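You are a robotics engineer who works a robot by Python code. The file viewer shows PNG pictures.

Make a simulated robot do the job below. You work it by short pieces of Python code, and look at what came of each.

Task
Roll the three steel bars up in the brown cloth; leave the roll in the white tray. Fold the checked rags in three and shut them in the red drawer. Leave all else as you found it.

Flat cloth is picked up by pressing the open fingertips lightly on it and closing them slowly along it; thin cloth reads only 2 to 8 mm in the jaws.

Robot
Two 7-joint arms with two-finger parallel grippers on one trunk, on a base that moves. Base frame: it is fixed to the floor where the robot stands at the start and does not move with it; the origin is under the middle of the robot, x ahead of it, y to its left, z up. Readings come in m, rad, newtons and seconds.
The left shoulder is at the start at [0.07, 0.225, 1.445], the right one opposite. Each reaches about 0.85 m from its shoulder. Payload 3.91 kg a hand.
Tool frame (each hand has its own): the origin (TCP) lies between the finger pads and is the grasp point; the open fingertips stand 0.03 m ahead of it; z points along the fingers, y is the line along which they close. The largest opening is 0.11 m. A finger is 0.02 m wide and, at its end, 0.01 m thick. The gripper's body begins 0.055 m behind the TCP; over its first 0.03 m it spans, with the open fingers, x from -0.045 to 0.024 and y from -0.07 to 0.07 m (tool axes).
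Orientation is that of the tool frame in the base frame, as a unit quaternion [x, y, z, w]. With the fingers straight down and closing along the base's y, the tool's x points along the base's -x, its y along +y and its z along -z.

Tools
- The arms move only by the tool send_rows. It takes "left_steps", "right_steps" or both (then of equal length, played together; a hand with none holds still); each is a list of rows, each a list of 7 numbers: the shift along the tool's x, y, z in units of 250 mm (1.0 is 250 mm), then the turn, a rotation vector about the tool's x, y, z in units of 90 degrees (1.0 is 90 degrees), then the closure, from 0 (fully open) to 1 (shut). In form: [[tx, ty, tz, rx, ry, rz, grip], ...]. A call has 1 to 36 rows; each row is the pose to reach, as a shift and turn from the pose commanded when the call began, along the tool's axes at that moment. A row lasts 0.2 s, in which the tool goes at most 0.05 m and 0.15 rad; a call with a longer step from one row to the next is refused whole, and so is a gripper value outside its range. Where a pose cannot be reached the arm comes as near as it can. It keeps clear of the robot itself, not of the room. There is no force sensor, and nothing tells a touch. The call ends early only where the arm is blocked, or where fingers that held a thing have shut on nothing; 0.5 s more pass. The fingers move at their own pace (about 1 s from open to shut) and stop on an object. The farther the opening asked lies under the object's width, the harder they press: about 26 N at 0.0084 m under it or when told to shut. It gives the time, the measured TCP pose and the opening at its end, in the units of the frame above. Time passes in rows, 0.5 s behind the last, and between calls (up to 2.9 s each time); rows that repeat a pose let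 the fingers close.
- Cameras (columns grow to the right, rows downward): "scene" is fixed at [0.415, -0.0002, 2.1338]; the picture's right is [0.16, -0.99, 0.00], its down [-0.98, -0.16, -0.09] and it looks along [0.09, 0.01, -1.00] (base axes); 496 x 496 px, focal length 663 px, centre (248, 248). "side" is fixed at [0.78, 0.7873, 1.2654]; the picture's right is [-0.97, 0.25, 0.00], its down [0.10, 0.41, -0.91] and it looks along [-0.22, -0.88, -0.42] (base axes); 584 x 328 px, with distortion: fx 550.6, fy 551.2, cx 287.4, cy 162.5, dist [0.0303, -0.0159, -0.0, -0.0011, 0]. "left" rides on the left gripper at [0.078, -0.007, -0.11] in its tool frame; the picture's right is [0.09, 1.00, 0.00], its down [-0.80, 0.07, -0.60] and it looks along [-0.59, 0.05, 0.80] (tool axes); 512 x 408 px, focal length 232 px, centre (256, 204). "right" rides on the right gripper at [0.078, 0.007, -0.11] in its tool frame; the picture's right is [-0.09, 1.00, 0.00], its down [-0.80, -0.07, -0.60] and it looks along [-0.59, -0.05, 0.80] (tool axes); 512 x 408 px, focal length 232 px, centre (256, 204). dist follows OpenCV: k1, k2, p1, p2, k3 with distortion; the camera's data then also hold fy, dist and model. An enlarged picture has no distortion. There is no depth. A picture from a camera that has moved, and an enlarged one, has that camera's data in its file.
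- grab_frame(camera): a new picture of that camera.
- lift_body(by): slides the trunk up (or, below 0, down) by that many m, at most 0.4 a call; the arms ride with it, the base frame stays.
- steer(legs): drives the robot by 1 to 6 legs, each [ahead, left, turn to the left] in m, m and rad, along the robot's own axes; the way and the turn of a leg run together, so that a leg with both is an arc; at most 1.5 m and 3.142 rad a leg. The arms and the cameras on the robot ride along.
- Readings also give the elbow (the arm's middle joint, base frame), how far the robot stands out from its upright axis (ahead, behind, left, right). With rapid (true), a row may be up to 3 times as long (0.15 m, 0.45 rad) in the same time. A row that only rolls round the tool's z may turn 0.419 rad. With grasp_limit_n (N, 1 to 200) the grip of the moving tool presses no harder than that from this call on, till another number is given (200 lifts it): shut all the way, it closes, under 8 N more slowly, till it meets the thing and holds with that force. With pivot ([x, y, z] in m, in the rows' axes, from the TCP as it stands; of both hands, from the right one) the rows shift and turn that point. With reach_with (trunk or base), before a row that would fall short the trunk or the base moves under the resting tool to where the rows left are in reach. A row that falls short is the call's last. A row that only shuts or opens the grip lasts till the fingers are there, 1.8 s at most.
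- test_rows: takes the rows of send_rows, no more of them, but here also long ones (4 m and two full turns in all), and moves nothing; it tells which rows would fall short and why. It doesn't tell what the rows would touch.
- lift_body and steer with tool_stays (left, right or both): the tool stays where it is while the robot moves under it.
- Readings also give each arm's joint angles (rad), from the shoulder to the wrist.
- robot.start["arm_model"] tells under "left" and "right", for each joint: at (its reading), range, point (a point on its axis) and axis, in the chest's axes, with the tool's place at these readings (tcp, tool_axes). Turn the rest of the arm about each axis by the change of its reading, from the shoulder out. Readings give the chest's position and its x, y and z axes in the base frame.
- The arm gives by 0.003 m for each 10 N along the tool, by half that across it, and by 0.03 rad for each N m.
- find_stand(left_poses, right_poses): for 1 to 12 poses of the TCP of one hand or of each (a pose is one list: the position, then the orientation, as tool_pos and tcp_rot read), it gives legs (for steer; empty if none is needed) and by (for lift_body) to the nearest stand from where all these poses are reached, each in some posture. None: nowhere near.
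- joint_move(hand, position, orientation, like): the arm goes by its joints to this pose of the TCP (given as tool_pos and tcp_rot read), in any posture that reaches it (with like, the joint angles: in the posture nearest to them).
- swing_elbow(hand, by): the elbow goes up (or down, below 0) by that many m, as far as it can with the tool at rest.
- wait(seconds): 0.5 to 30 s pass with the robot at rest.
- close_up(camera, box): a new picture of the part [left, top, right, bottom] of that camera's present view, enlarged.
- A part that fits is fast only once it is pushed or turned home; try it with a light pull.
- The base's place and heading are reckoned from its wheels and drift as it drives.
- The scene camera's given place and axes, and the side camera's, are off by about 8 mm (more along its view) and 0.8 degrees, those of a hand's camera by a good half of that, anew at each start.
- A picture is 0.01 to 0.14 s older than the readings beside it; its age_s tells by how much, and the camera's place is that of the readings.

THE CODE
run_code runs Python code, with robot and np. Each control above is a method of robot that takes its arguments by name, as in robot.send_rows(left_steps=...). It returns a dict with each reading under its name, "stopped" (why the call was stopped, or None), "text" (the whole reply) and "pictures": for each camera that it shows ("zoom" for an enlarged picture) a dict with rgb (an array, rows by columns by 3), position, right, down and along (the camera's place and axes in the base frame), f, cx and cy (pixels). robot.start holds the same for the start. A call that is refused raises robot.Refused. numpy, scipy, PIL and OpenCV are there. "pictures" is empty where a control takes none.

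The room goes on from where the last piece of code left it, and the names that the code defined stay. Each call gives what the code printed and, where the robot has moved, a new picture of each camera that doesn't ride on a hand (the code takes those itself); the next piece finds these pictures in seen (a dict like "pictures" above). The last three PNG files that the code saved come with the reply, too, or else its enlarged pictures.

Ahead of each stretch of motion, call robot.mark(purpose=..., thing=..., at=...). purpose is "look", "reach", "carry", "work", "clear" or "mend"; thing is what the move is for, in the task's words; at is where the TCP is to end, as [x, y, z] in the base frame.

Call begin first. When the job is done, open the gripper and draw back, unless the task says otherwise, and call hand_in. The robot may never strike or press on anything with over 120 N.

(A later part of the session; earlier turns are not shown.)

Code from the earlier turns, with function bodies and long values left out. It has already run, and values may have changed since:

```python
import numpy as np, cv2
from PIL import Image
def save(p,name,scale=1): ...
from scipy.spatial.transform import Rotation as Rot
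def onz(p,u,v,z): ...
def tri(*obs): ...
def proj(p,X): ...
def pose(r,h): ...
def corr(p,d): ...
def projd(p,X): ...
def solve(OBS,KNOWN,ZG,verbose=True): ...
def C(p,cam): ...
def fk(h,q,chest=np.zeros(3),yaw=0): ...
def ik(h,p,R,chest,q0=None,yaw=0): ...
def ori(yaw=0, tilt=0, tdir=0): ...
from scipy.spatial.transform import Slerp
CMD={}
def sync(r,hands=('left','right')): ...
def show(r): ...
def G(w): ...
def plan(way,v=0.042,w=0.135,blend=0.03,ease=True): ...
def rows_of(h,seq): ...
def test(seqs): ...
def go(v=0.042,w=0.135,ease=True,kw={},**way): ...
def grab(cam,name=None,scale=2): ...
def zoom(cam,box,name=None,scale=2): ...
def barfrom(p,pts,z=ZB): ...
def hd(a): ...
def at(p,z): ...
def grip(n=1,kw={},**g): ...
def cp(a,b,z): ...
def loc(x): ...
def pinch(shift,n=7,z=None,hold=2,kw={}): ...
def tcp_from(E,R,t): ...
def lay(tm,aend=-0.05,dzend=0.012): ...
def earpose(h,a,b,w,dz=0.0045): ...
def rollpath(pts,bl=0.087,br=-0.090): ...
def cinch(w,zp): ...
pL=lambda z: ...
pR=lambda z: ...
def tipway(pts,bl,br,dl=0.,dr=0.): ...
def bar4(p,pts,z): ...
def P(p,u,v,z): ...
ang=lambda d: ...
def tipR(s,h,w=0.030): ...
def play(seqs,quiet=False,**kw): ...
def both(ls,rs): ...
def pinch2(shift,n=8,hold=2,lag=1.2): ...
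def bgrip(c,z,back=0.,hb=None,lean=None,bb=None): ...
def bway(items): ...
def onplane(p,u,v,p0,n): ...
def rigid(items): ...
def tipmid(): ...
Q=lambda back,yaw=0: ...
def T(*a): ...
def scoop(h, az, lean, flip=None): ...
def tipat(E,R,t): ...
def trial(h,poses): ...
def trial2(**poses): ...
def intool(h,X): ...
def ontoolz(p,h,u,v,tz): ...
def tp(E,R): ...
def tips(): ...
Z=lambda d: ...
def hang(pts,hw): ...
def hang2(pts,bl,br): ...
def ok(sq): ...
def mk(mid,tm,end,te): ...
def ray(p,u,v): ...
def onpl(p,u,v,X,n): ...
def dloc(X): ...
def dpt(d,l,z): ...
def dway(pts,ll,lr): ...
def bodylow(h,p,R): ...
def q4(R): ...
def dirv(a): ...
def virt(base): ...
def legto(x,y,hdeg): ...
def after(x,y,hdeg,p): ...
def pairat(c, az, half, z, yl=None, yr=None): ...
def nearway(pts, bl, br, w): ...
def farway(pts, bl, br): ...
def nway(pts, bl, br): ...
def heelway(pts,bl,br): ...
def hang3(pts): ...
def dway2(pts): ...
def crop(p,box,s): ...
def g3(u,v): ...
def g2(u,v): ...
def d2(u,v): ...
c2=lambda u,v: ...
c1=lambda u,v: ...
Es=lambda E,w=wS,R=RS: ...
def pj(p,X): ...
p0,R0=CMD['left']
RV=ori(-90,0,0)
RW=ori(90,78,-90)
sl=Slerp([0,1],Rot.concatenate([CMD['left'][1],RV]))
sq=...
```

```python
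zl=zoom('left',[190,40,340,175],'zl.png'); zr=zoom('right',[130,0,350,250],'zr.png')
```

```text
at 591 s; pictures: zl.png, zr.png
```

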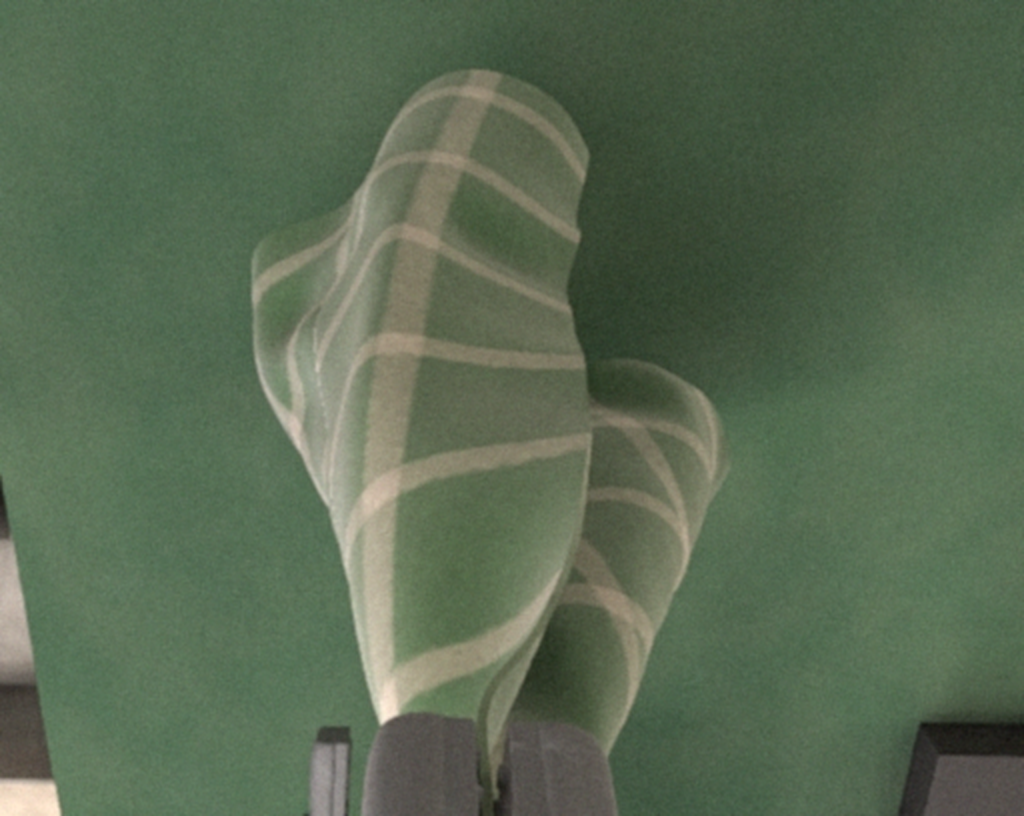

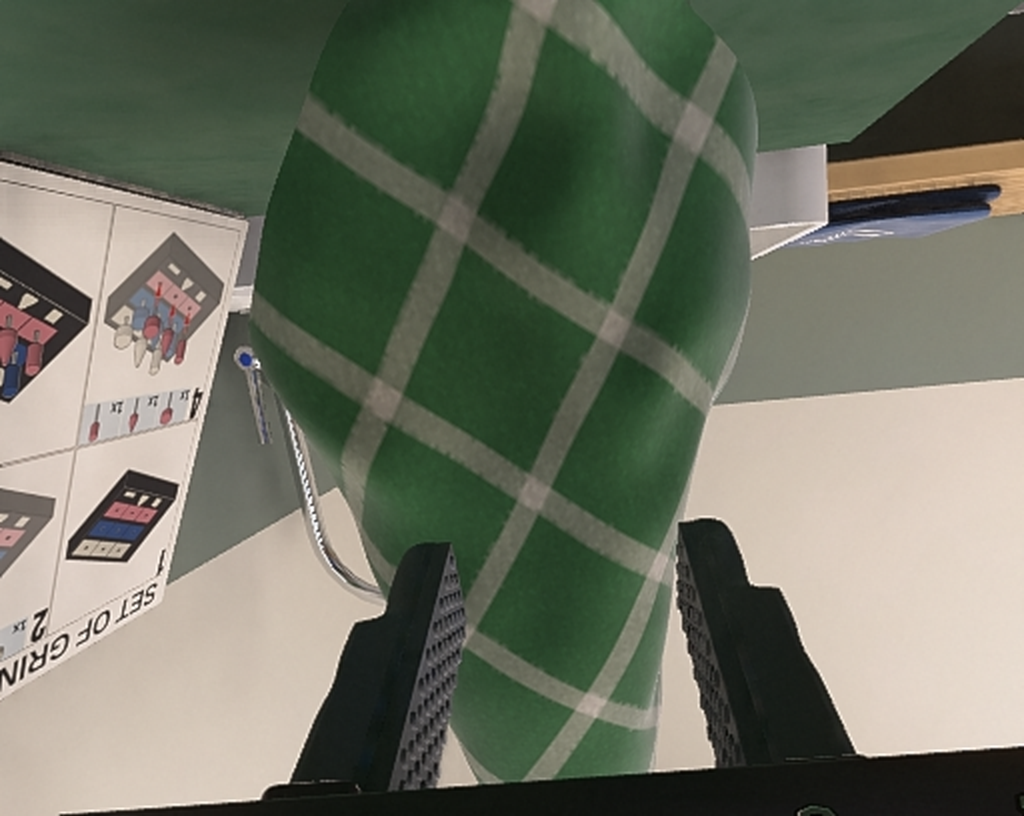

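```python
RV2=ori(-165,0,0)
sq=plan({'left':[(tp([0.478,0.705,1.248],ori(-115,0,0)),ori(-115,0,0),None),(tp([0.476,0.705,1.250],RV2),RV2,None)]},v=0.02,w=0.135)
t=ok(sq); print(t)
if t.startswith('ok'):
    robot.mark(purpose='carry',thing='green checked rag',at=sq['left'][-1][0].round(3).tolist())
    r=play(sq)
    pl=grab('left'); pr=grab('right','r.png'); zl=zoom('left',[170,20,350,175],'zl.png')
```

```text
ok 12
stopped: None t 593.9 base [0.0029, 0.6629, -0.004] chest [0.0101, 0.6634, 1.375]
left [0.4758 0.7062 1.2807] err [-0.0002  0.0012  0.0007] rot [ 0.1 -0.1  0.2] w 0.0019 q [ 2.48  0.2  -2.19  1.7  -1.06  0.83  0.14]
right [0.4796 0.5551 0.9602] err [-0.0004  0.0001  0.0002] rot [ 0.2  0.1 -0. ] w 0.0456 q [ 0.71  0.77 -1.25  1.22 -0.68  0.91  0.33]
at 595 s; pictures: scene, side, r.png, zl.png
```

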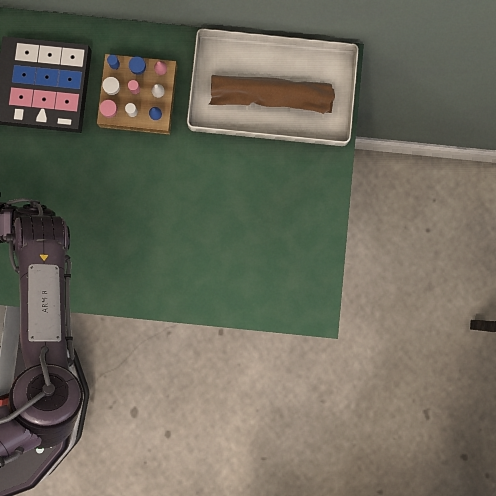

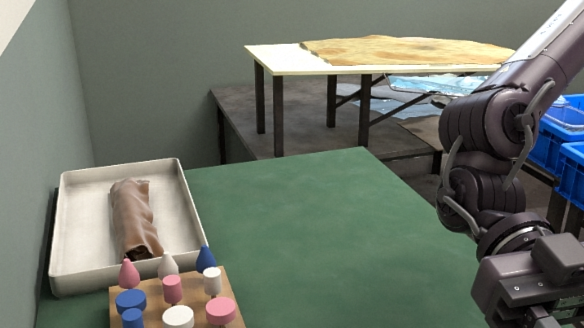

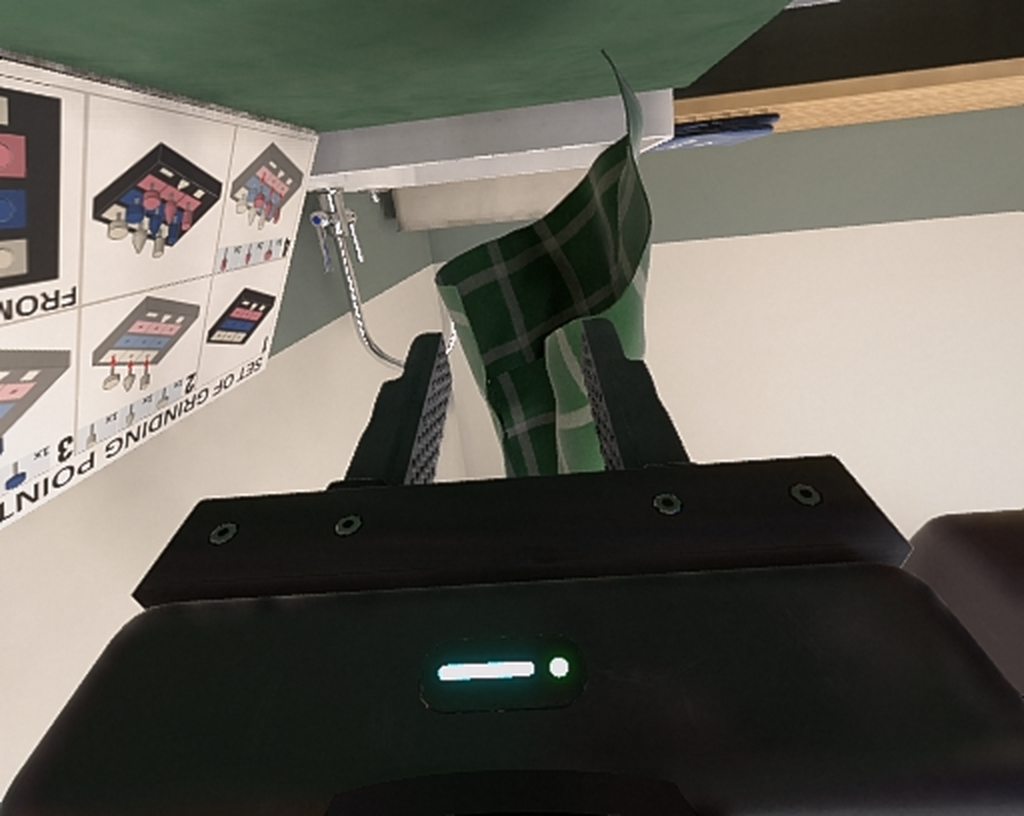

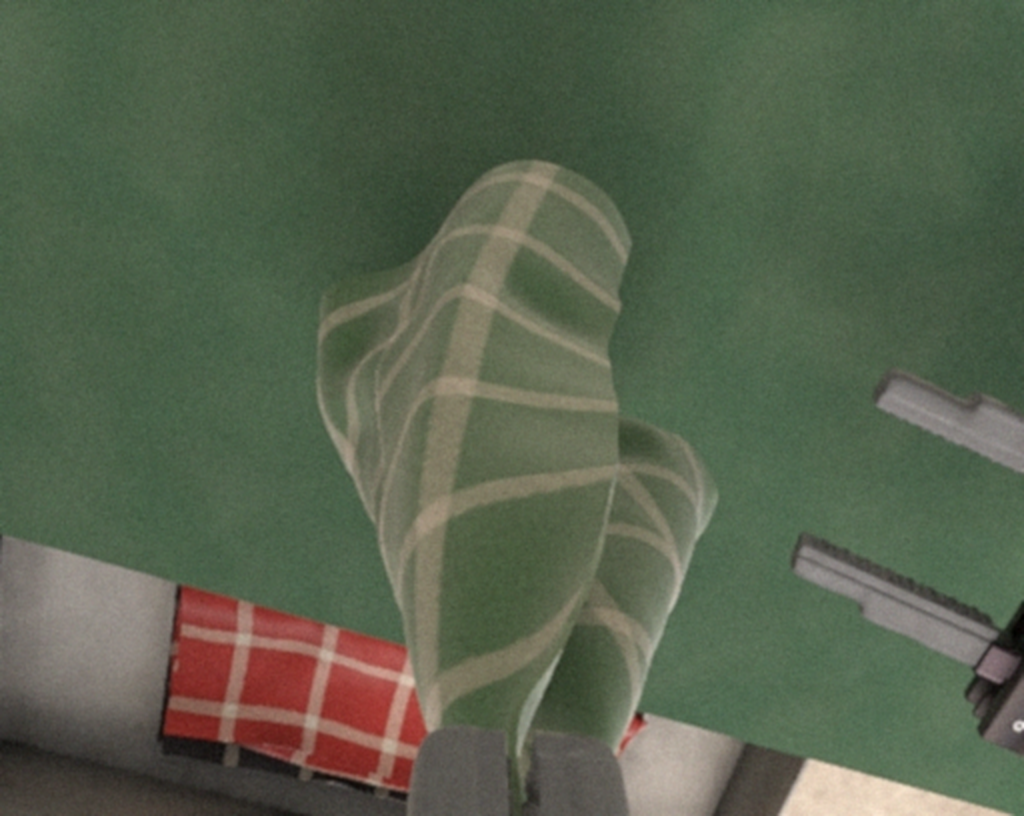

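```python
zr=zoom('right',[195,105,345,245],'zr.png')
im=np.clip((zr['rgb']/255.)**0.6*255,0,255).astype(np.uint8); Image.fromarray(im).resize((im.shape[1]*2,im.shape[0]*2),Image.BICUBIC).save('zr.png')
print(np.round(zr['position'],3),np.round(zl['position'],3))
```

```text
[0.473 0.432 0.906] [0.544 0.734 1.384]
at 596 s; pictures: zr.png
```

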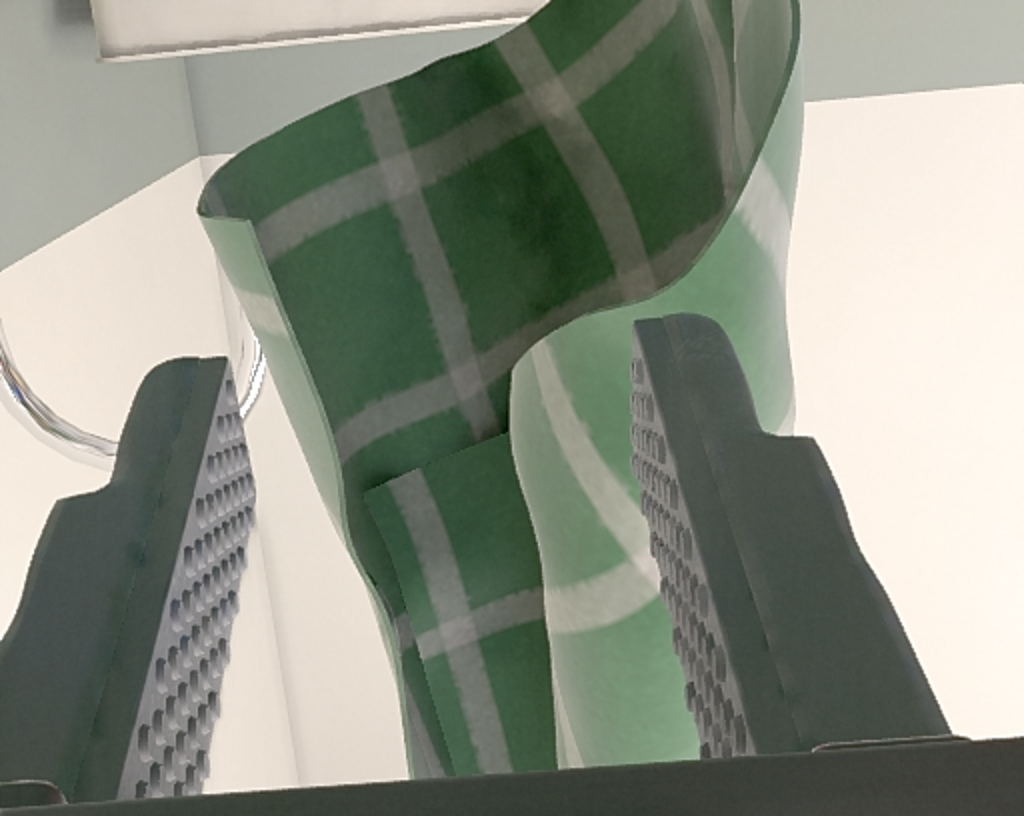

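```python
tipL=tips()['left']; print('tip',tipL.round(4))
E_,res=T((zl,631,245),(zr,250,220)); print('E',E_,res,np.linalg.norm(E_-tipL))
print('E st1',T((zl,626,258),(zr,272,290)))
print('E st2',T((zl,620,305),(zr,337,455)))
print('E st3',T((zl,610,362),(zr,385,618)))
print('lobe',T((zl,685,440),(zr,540,342)))
def onsph(p,u,v,c0,rad):
    c,d=ray(p,u/2,v/2); d=d/np.linalg.norm(d); o=c-c0; b=o@d; disc=b*b-(o@o-rad*rad)
    return [c+d*(-b+s*np.sqrt(disc)) for s in (-1,1)] if disc>0 else None
for yy in (0.69,0.70,0.71,0.72,0.73):
    X=onpl(zr,365,491,np.array([0,yy,0]),np.array([0,1.,0])); X2=onpl(zr,418,645,np.array([0,yy,0]),np.array([0,1.,0]))
    print(yy,X.round(4),'dist',np.linalg.norm(X-tipL).round(4),pj(zl,X),X2.round(4),np.linalg.norm(X-X2).round(4))
z5=zoom('right',[238,160,288,225],'z5.png')
im=np.clip((z5['rgb']/255.)**0.55*300,0,255).astype(np.uint8); Image.fromarray(im).resize((im.shape[1]*2,im.shape[0]*2),Image.BICUBIC).save('z5.png')
```

```text
tip [0.476 0.705 1.25 ]
E [0.5141 0.6784 0.9462] [0.0007, 0.0007] 0.307333060375873
E st1 (array([0.5117, 0.68  , 0.9593]), [0.0002, 0.0002])
E st2 (array([0.5034, 0.681 , 0.9927]), [0.0002, 0.0002])
E st3 (array([0.4961, 0.6831, 1.03  ]), [0.0021, 0.0021])
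lobe (array([0.4681, 0.6408, 0.9621]), [0.0036, 0.0036])
0.69 [0.4999 0.69   1.004 ] dist 0.2476 [589. 312.] [0.4926 0.69   1.0402] 0.0369
0.7 [0.501  0.7    1.0078] dist 0.2436 [557. 296.] [0.4933 0.7    1.0453] 0.0383
0.71 [0.502  0.71   1.0115] dist 0.2399 [525. 279.] [0.4941 0.71   1.0505] 0.0398
0.72 [0.503  0.72   1.0153] dist 0.2367 [491. 262.] [0.4948 0.72   1.0557] 0.0412
0.73 [0.5041 0.73   1.0191] dist 0.2339 [456. 244.] [0.4956 0.73   1.0609] 0.0426
at 596 s; pictures: z5.png
```

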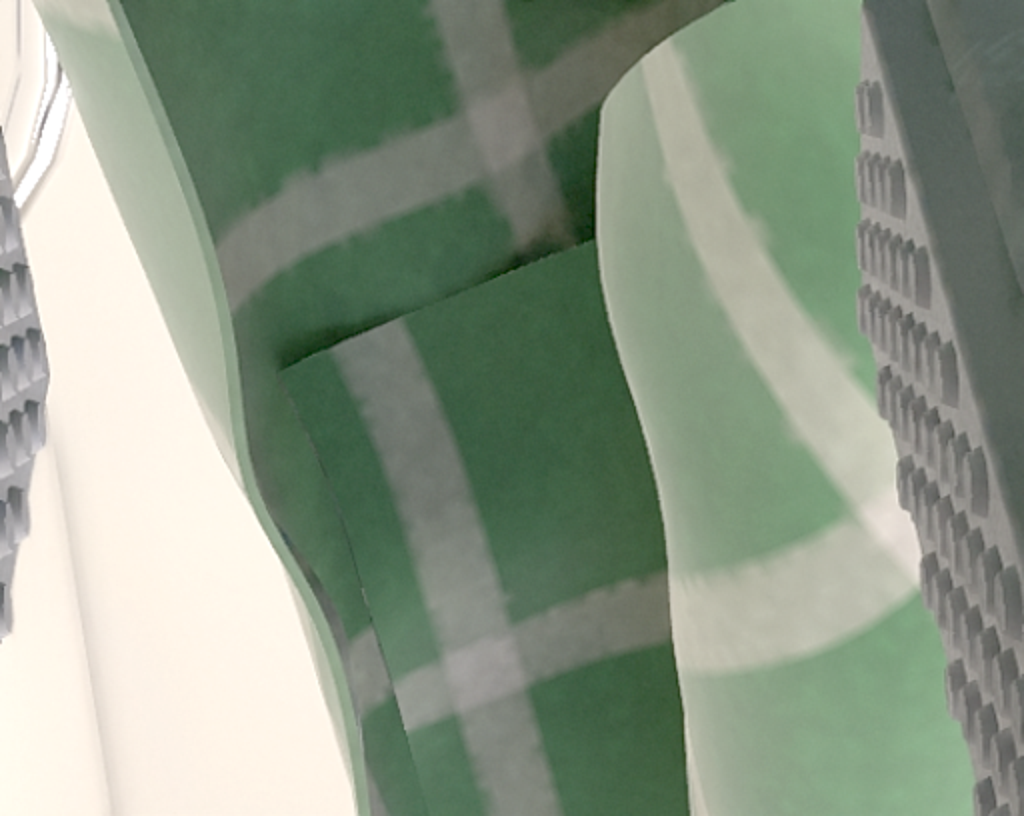

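```python
print({j:np.round(a['range'],2).tolist() for j,a in enumerate(robot.start['arm_model']['left']['joints'])} if 'joints' in robot.start['arm_model']['left'] else robot.start['arm_model']['left'].keys())
RW=ori(90,82,-90)
sqA=plan({'right':[(tp([0.492,0.640,0.974],RW),RW,G(0.004)),(tp([0.490,0.675,0.974],RW),RW,G(0.004)),(tp([0.492,0.700,0.974],RW),RW,G(0.004))]},v=[0.025,0.015,0.015])
print(ok(sqA))
for yw in (-255,-285,-300):
    R_=ori(yw,0,0)
    print(yw,ok(plan({'left':[(tp([0.476,0.705,1.25],ori((yw-165)/2,0,0)),ori((yw-165)/2,0,0),None),(tp([0.476,0.705,1.25],R_),R_,None)]},w=0.135)))
```

```text
dict_keys(['at', 'range', 'point', 'axis', 'slides', 'tcp', 'tool_axes'])
ok 9
-255 ok 14
-285 ok 18
-300 ok 20
at 596 s; pictures: scene, side
```

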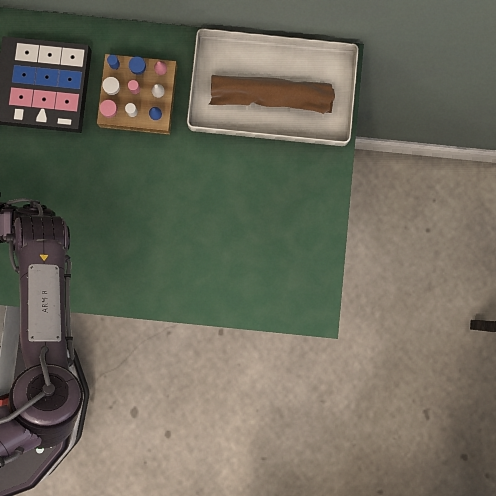

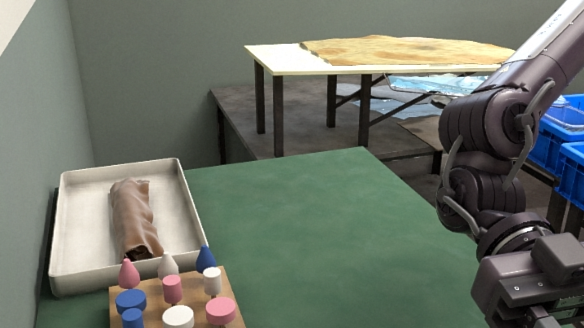

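```python
sqA={'right':[(p,R,G(0.004)) for p,R,g in sqA['right']]}
robot.mark(purpose='reach',thing='green checked rag',at=sqA['right'][-1][0].round(3).tolist())
r=play(sqA)
def bright(p,name,g=0.6,k=255):
    im=np.clip((p['rgb']/255.)**g*k,0,255).astype(np.uint8); Image.fromarray(im).resize((im.shape[1]*2,im.shape[0]*2),Image.BICUBIC).save(name)
zr=zoom('right',[130,50,380,250]); bright(zr,'zr.png'); zl=zoom('left',[170,20,350,175],'zl.png')
```

```text
stopped: None t 598.3 base [0.0029, 0.6629, -0.004] chest [0.0103, 0.6641, 1.375]
left [0.4758 0.7067 1.2806] err [-0.0002  0.0017  0.0006] rot [ 0.1 -0.1  0.3] w 0.0019 q [ 2.48  0.2  -2.19  1.7  -1.06  0.83  0.14]
right [0.4922 0.6711 0.9794] err [0.0002 0.0008 0.0012] rot [0.  0.1 0.2] w 0.0031 q [ 0.69  0.56 -1.18  1.21 -0.62  0.76  0.41]
at 599 s; pictures: scene, side, zr.png, zl.png
```

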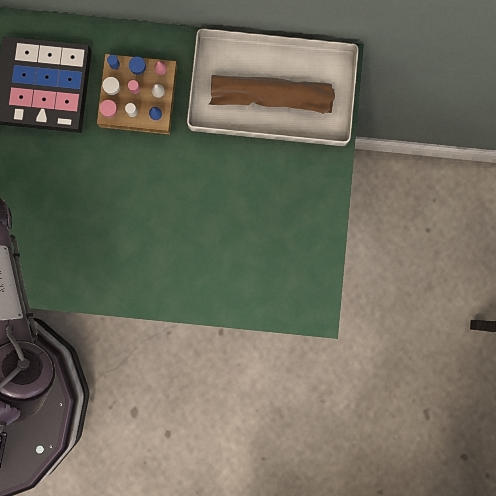

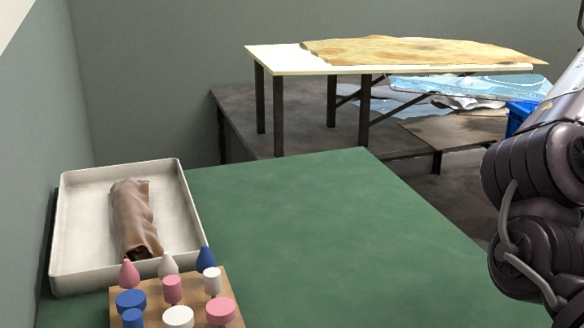

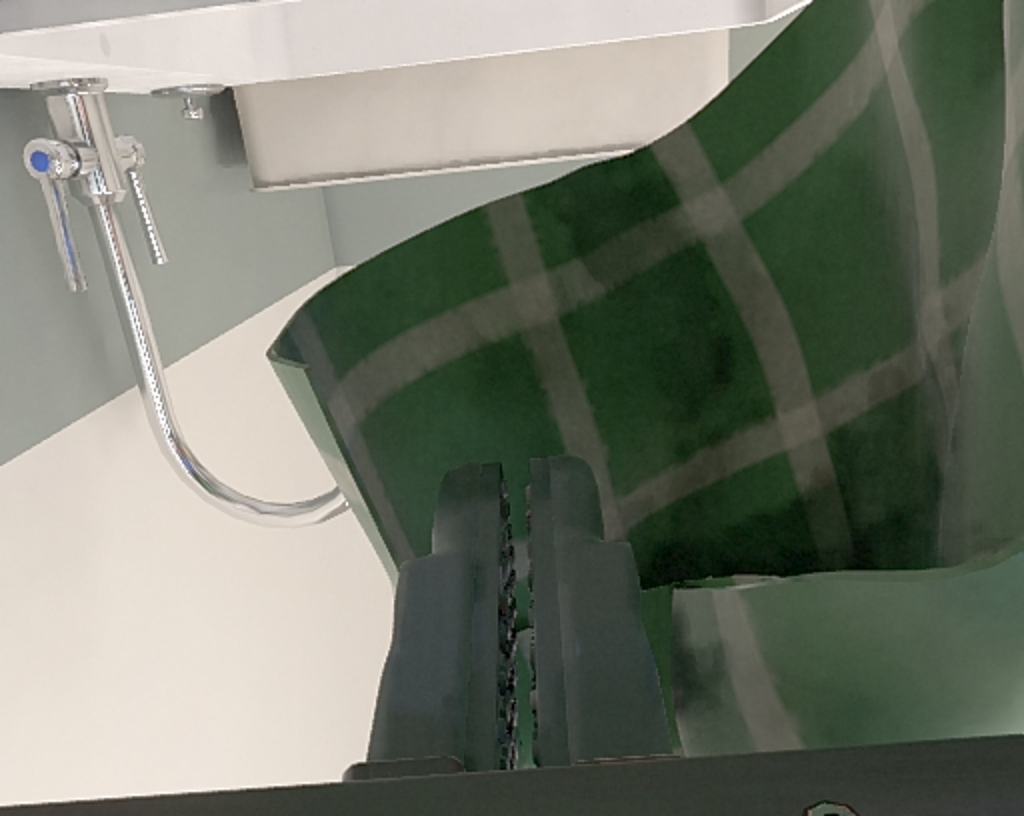

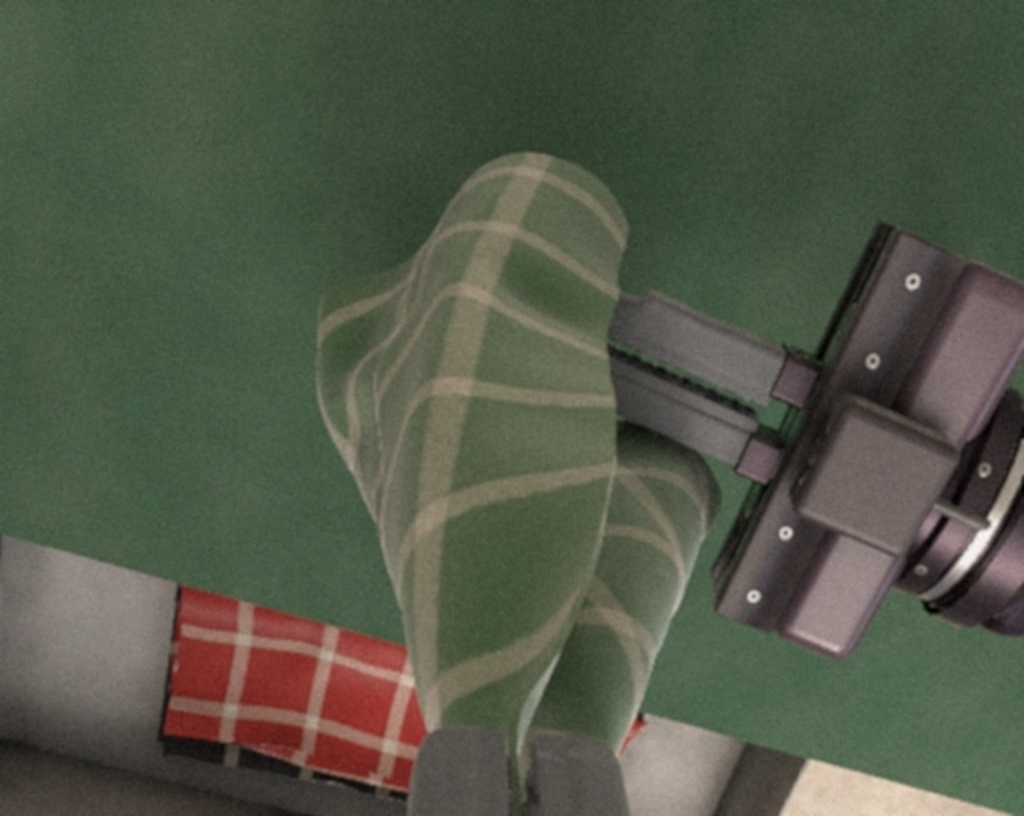

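```python
Lw=lambda yw,p=[0.476,0.705,1.25]:(tp(p,ori(yw,0,0)),ori(yw,0,0),None)
sq=plan({'left':[Lw(-180),Lw(-215),Lw(-250)],
         'right':[(tp([0.515,0.706,0.976],RW),RW,G(0.040)),(tp([0.525,0.705,0.978],RW),RW,G(0.052)),(tp([0.525,0.697,0.980],RW),RW,G(0.052))]},v=0.008,w=0.12)
print(ok(sq))
robot.mark(purpose='work',thing='green checked rag',at=sq['right'][-1][0].round(3).tolist())
r=play(sq)
pr=grab('right'); bright(pr,'r.png'); zl=zoom('left',[150,20,370,195],'zl.png')
```

```text
ok 15
stopped: None t 602.0 base [0.0029, 0.6629, -0.004] chest [0.0103, 0.6639, 1.3756]
left [0.4756 0.7059 1.2806] err [-0.0004  0.0009  0.0006] rot [0.2 0.  0.1] w 0.0019 q [ 2.54  0.16 -2.27  1.72 -0.94  0.87 -1.29]
right [0.5244 0.6678 0.9849] err [-0.0006  0.0005  0.0007] rot [-0.  -0.  -0.1] w 0.0524 q [ 0.77  0.5  -1.21  1.08 -0.65  0.82  0.4 ]
at 603 s; pictures: scene, side, r.png, zl.png
```

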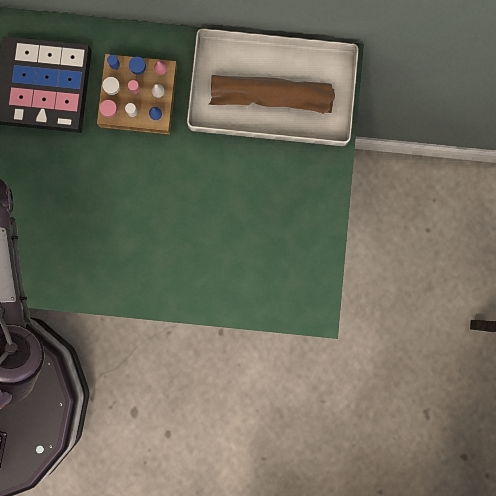

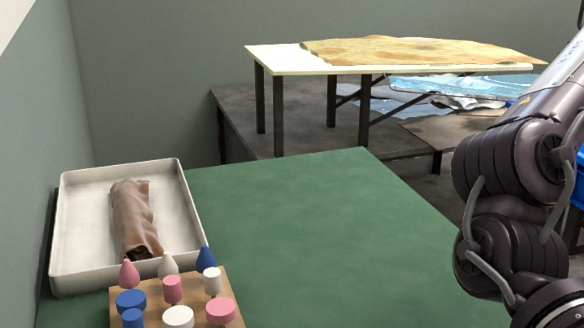

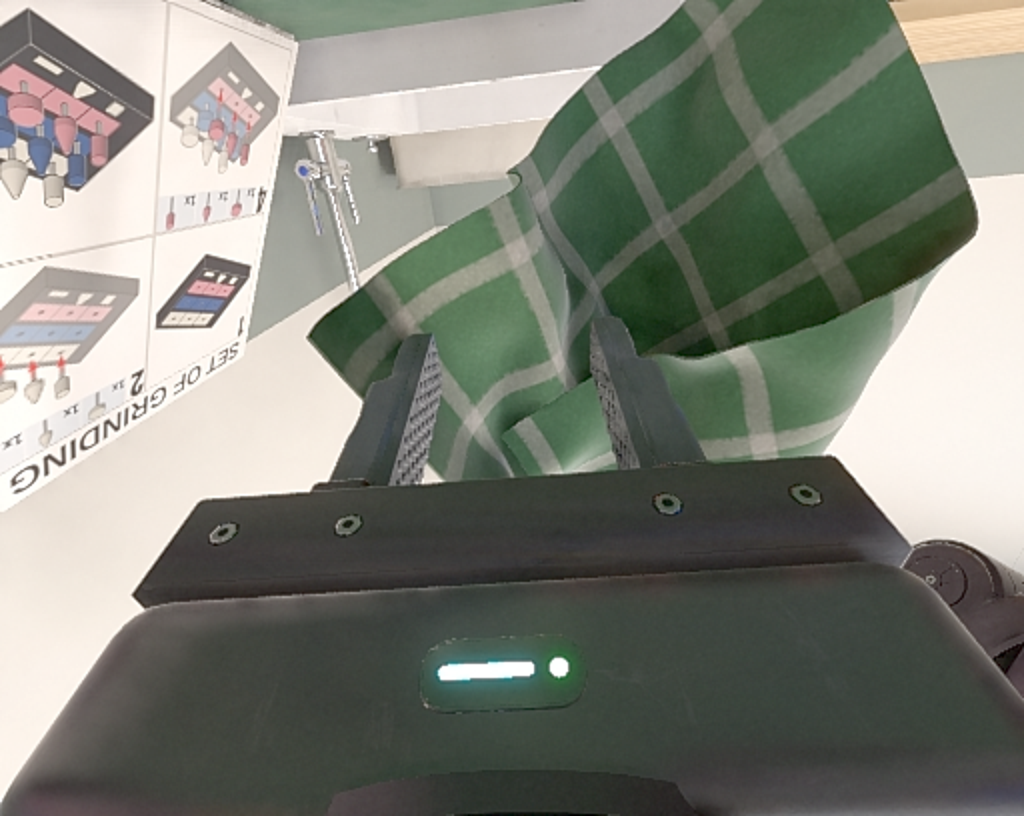

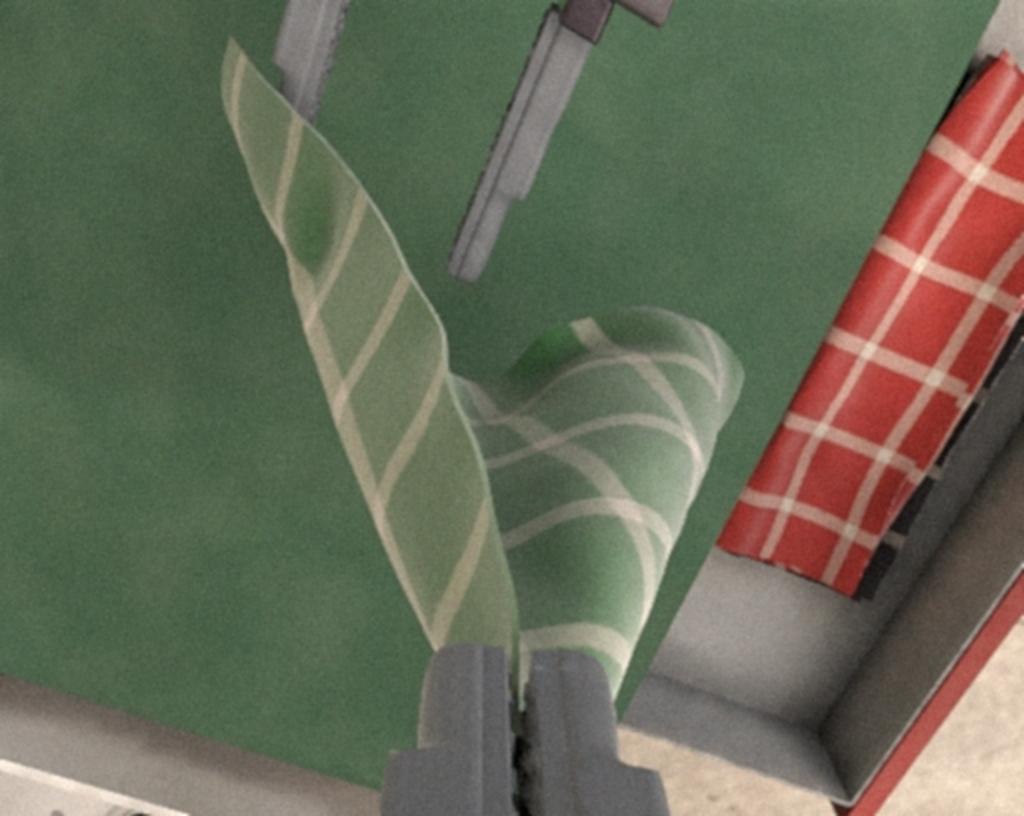

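```python
zr=zoom('right',[200,150,350,250]); bright(zr,'zr.png',0.7)
z5=zoom('left',[225,70,305,150],'z5.png')
print('E',T((zl,232,37),(pr,307,337)))
print('lobe st',T((zl,580,321),(pr,735,348)))
for yy in (0.70,0.71,0.72,0.73,0.74,0.75):
    X=onpl(pr,502,434,np.array([0,yy,0]),np.array([0,1.,0])); print(yy,X.round(4),pj(zl,X),pj(z5,X),np.linalg.norm(X-tips()['left']).round(4))
```

```text
E (array([0.5825, 0.6729, 0.9628]), [0.0011, 0.0011])
lobe st (array([0.4513, 0.6941, 0.9853]), [0.0002, 0.0002])
0.7 [0.532  0.7    1.0158] [337. 234.] [80.  1.] 0.2409
0.71 [0.533  0.71   1.0219] [320. 270.] [42. 80.] 0.2351
0.72 [0.5339 0.72   1.0281] [303. 306.] [  5. 160.] 0.2299
0.73 [0.5349 0.73   1.0342] [286. 343.] [-33. 239.] 0.2251
0.74 [0.5358 0.74   1.0403] [269. 379.] [-70. 318.] 0.2208
0.75 [0.5368 0.75   1.0464] [252. 415.] [-107.  396.] 0.2172
at 603 s; pictures: zr.png, z5.png
```

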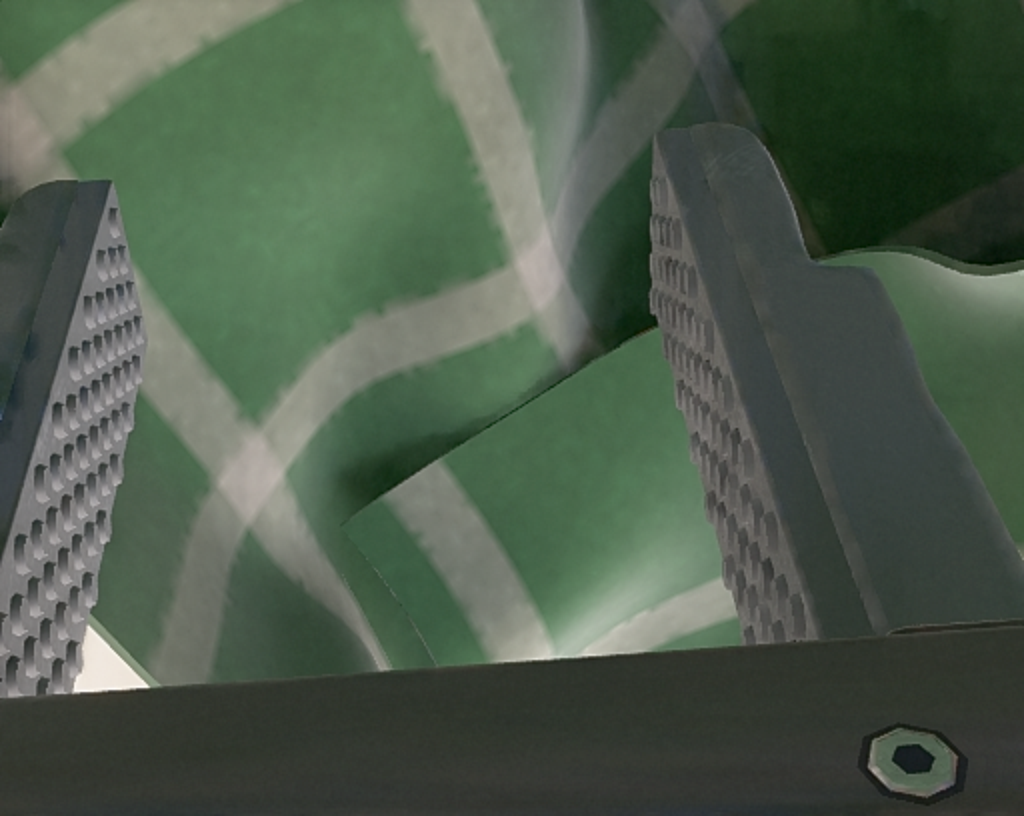

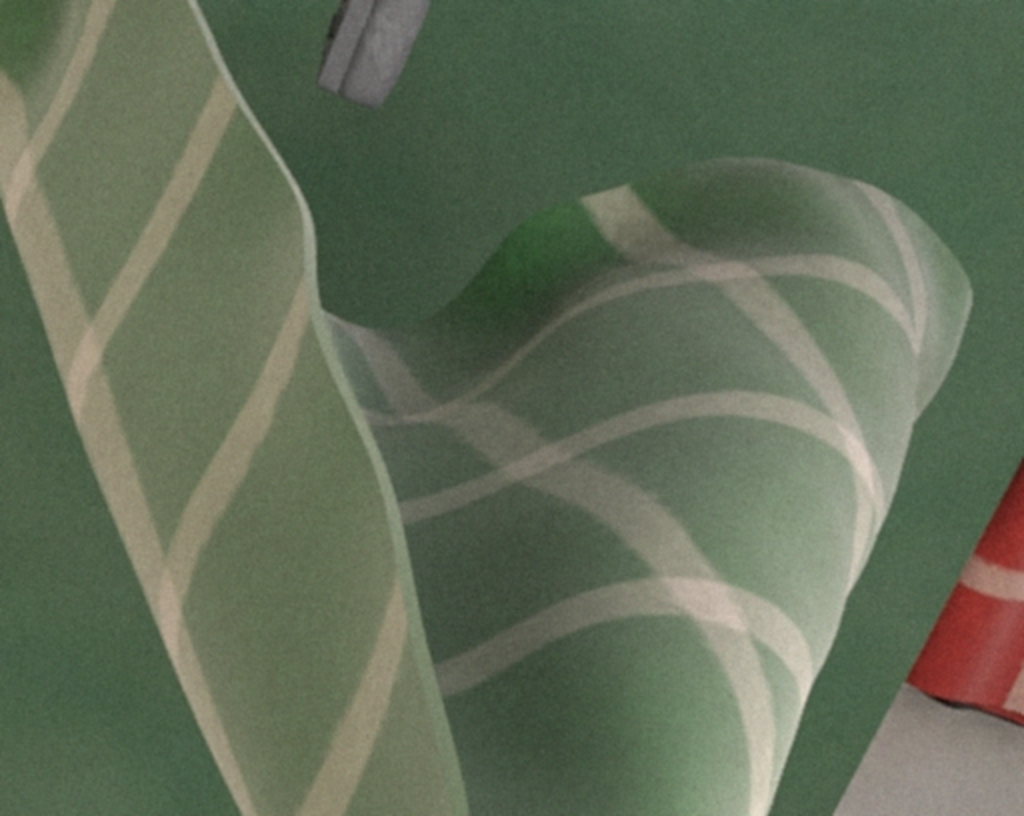

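```python
print(np.round(robot.start['arm_model']['left']['range'],2).tolist())
for yw in (-300,-320,-340):
    print(yw,ok(plan({'left':[Lw(yw)]},w=0.135)))
for az in (-75,-65,-55,-45):
    R_=ori(180+az,72,az)
    print(az,ok(plan({'right':[(tp([0.53,0.70,1.02],R_),R_,None)]})))
```

```text
[[-1.15, 2.97], [-0.4, 2.57], [-2.57, 2.57], [0.03, 2.51], [-1.47, 1.47], [-2.01, 2.01], [-3.0, 3.0]]
-300 ok 9
-320 ok 11
-340 ok 14
-75 ok 5
-65 ok 6
-55 ok 7
-45 right hand would fall short: row 7, 8 (row 7: the arm is stretched; short by 0.005 m and 0.07 rad; the last pose is in reach with the trunk moved by -0.05 m; with reach_w
at 603 s; pictures: scene, side
```

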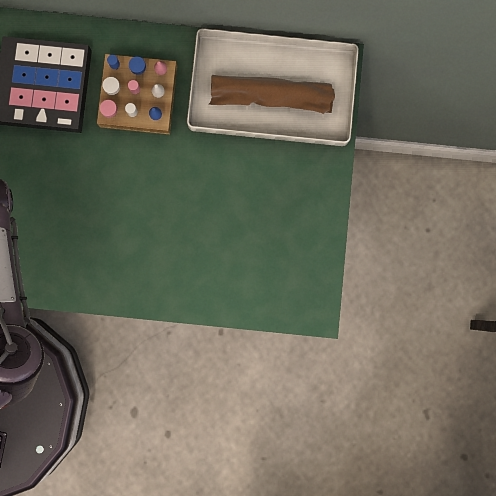

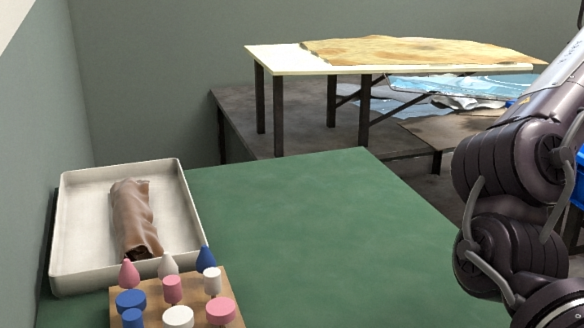

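```python
def Rr(az,ln): return ori(180+az,ln,az)
def fing(E,az,ln,w):  # E: inner tip edge of the +x finger of the right hand
    R_=Rr(az,ln); return (tcp_from(E,R_,[0,-w/2,0.03]),R_,G(w))
p,R=CMD['right']; print((p+R.apply([0,-0.026,0.03])).round(3))
sq=plan({'left':[Lw(-275),Lw(-300)],'right':[fing([0.558,0.705,0.984],-77,79,0.052),fing([0.562,0.712,0.988],-64,76,0.052)]},v=0.01,w=0.12)
print(ok(sq))
robot.mark(purpose='work',thing='green checked rag',at=sq['right'][-1][0].round(3).tolist())
r=play(sq)
pr=grab('right'); bright(pr,'r.png',0.7); zl=zoom('left',[130,0,370,195],'zl.png')
```

```text
[0.551 0.697 0.98 ]
ok 10
stopped: None t 606.0 base [0.0029, 0.6629, -0.004] chest [0.011, 0.6647, 1.375]
left [0.4756 0.7065 1.2799] err [-0.0004  0.0015 -0.0001] rot [0.1 0.1 0. ] w 0.0019 q [ 2.54  0.16 -2.27  1.72 -0.94  0.87 -2.16]
right [0.5514 0.6749 0.9956] err [0.     0.0005 0.0003] rot [ 0.  -0.  -0.1] w 0.0524 q [ 1.16  0.03 -1.99  0.34 -0.53  1.56  0.49]
at 607 s; pictures: scene, side, r.png, zl.png
```

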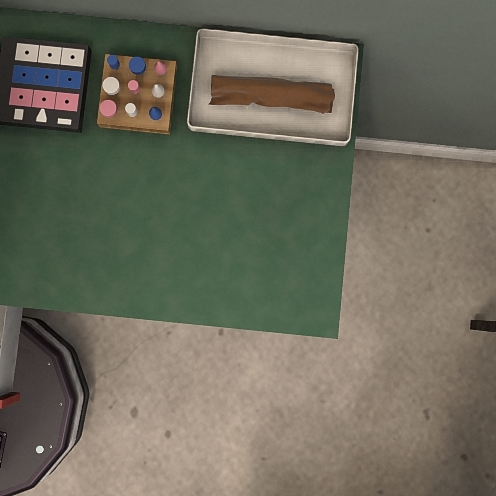

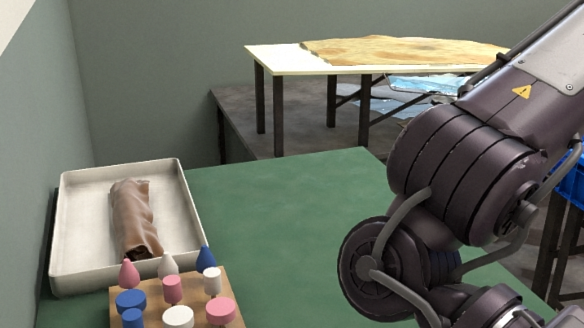

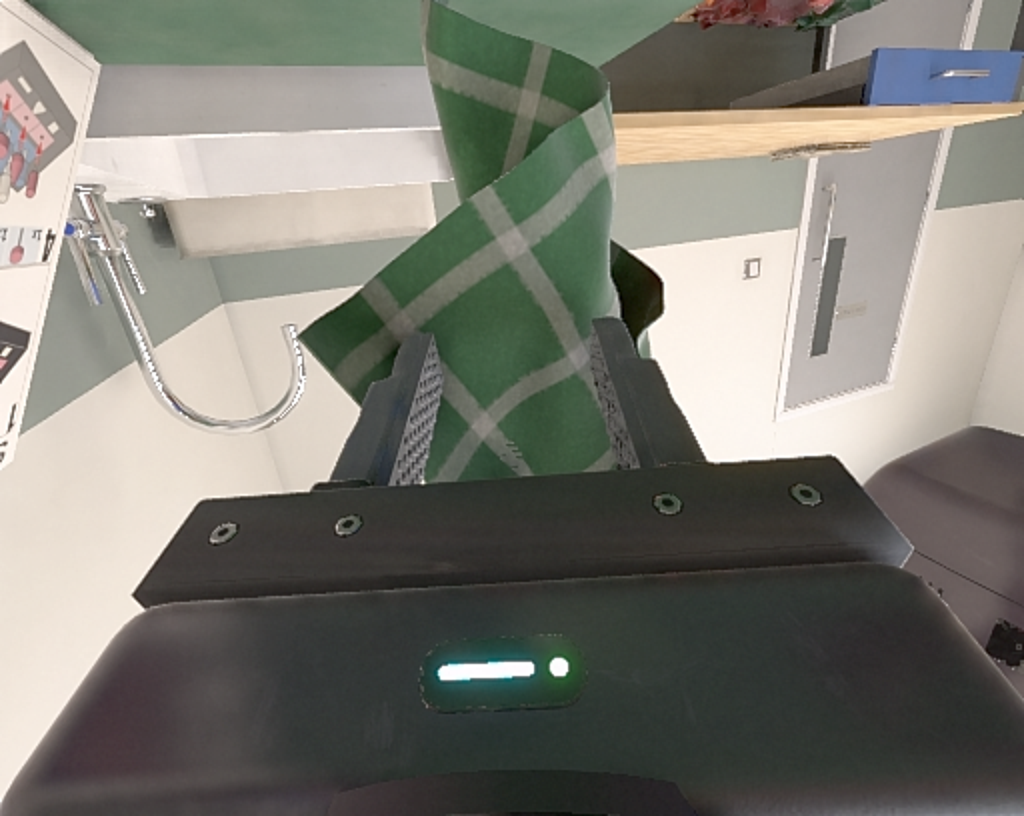

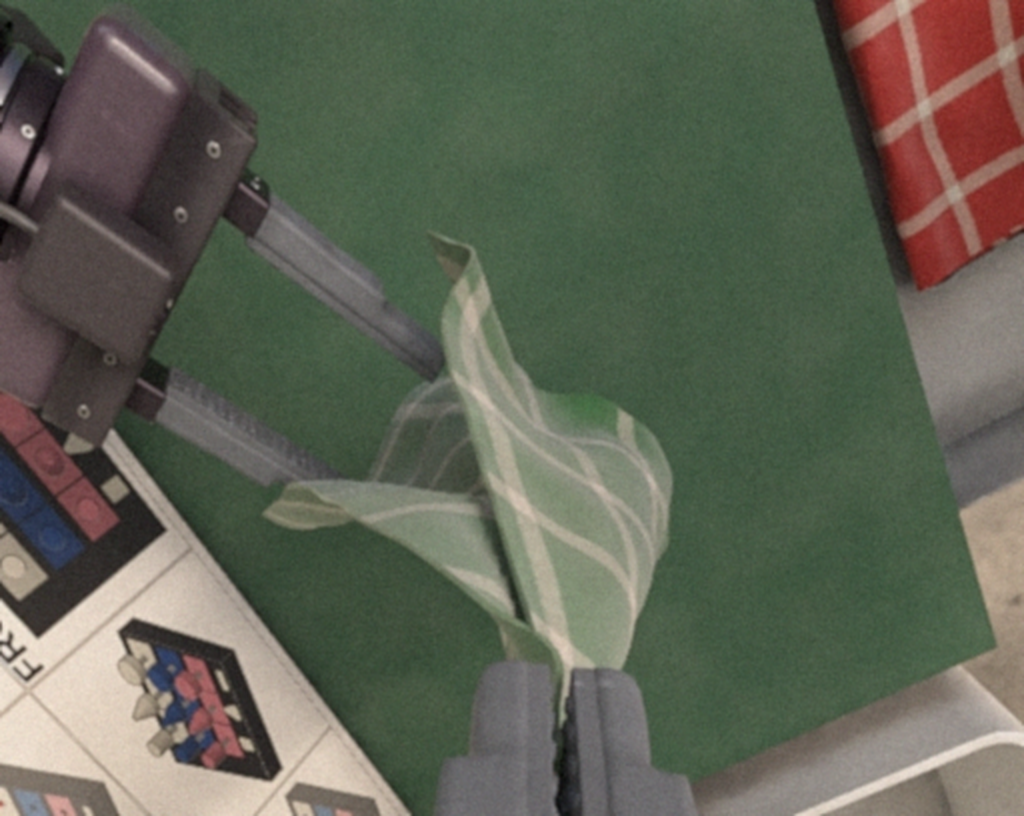

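```python
z5=zoom('left',[215,42,270,107],'z5.png'); zlD=zl
tl=tips()['left']
for zz in (1.0,1.01,1.02,1.03,1.04):
    X=P(zl,428,232,zz); print(zz,X.round(4),np.linalg.norm(X-tl).round(4),pj(pr,X),intool('right',X))
zr=zoom('right',[260,110,380,250]); bright(zr,'zr.png',0.7)
```

```text
1.0 [0.491  0.6481 1.    ] 0.2568 [742. 394.] [-0.0048  0.066   0.0011]
1.01 [0.4899 0.6478 1.01  ] 0.2471 [742. 424.] [-0.0146  0.0672 -0.001 ]
1.02 [0.4887 0.6475 1.02  ] 0.2374 [742. 453.] [-0.0244  0.0683 -0.0032]
1.03 [0.4875 0.6473 1.03  ] 0.2277 [743. 481.] [-0.0341  0.0695 -0.0054]
1.04 [0.4864 0.647  1.04  ] 0.2181 [743. 506.] [-0.0439  0.0707 -0.0075]
at 609 s; pictures: z5.png, zr.png
```

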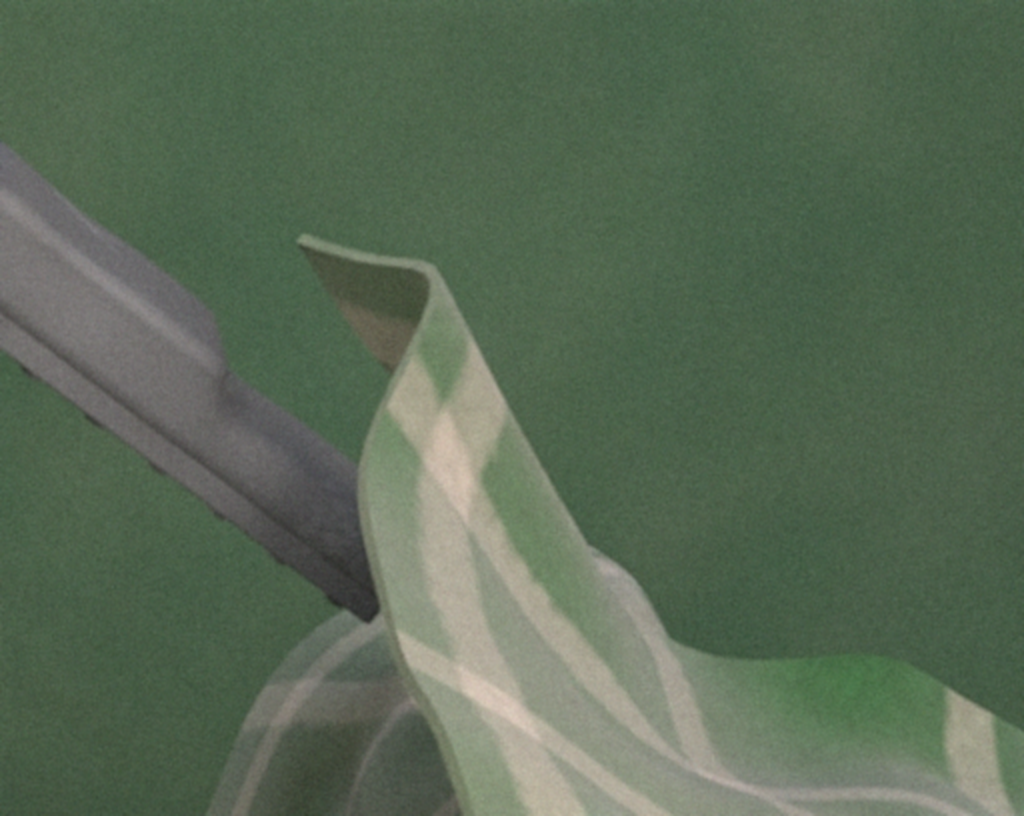

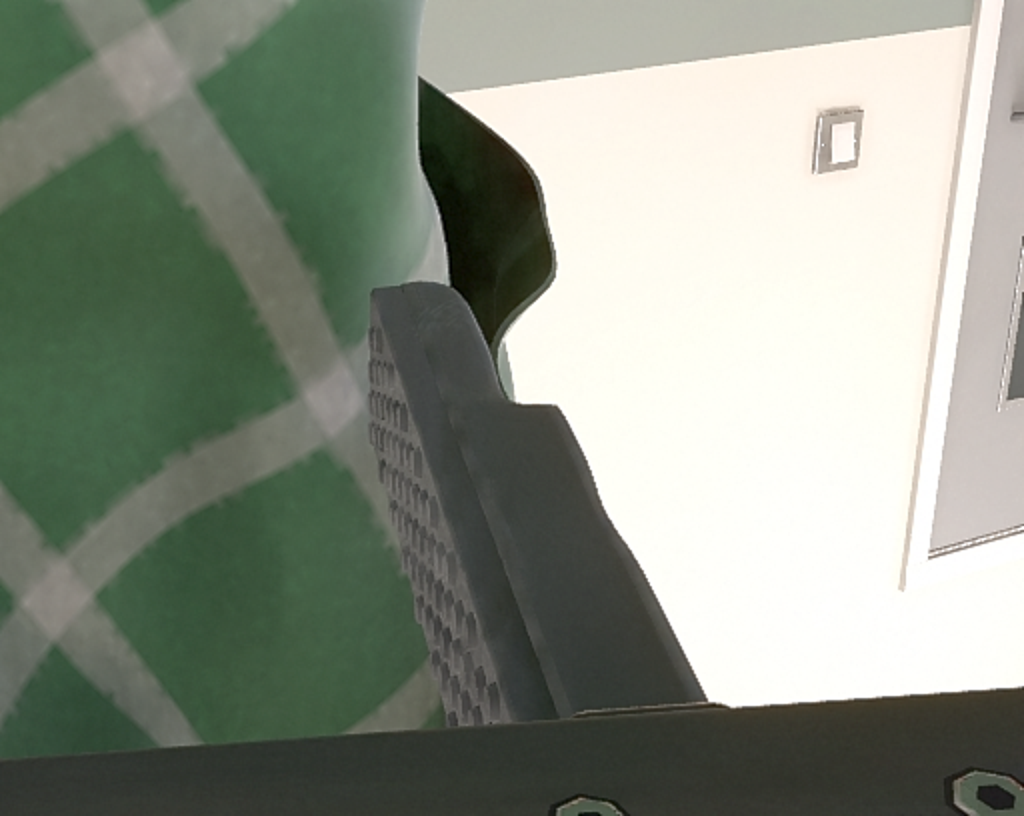

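```python
Rt=lambda E,az,ln,w:(tp(E,Rr(az,ln)),Rr(az,ln),G(w))
sq=plan({'left':[Lw(-298),Lw(-280),Lw(-245)],'right':[Rt([0.545,0.650,0.985],-72,76,0.045),Rt([0.510,0.600,0.995],-84,76,0.04),Rt([0.480,0.590,1.015],-92,76,0.04)]},v=0.02,w=0.12)
print(ok(sq))
robot.mark(purpose='reach',thing='green checked rag',at=sq['right'][-1][0].round(3).tolist())
r=play(sq)
pr=grab('right'); bright(pr,'r.png',0.7); zl=zoom('left',[130,0,370,195],'zl.png')
```

```text
ok 13
stopped: None t 612.7 base [0.0029, 0.6629, -0.004] chest [0.0102, 0.6636, 1.3754]
left [0.4752 0.7064 1.2805] err [-0.0008  0.0014  0.0005] rot [ 0.1  0.1 -0.3] w 0.0019 q [ 2.42  0.22 -2.12  1.68 -1.16  0.78 -1.31]
right [0.479  0.5613 1.0228] err [0.     0.0004 0.0005] rot [ 0.2 -0.1  0.3] w 0.0403 q [ 0.63  0.88 -1.03  1.48 -0.74  0.73  0.44]
at 614 s; pictures: scene, side, r.png, zl.png
```

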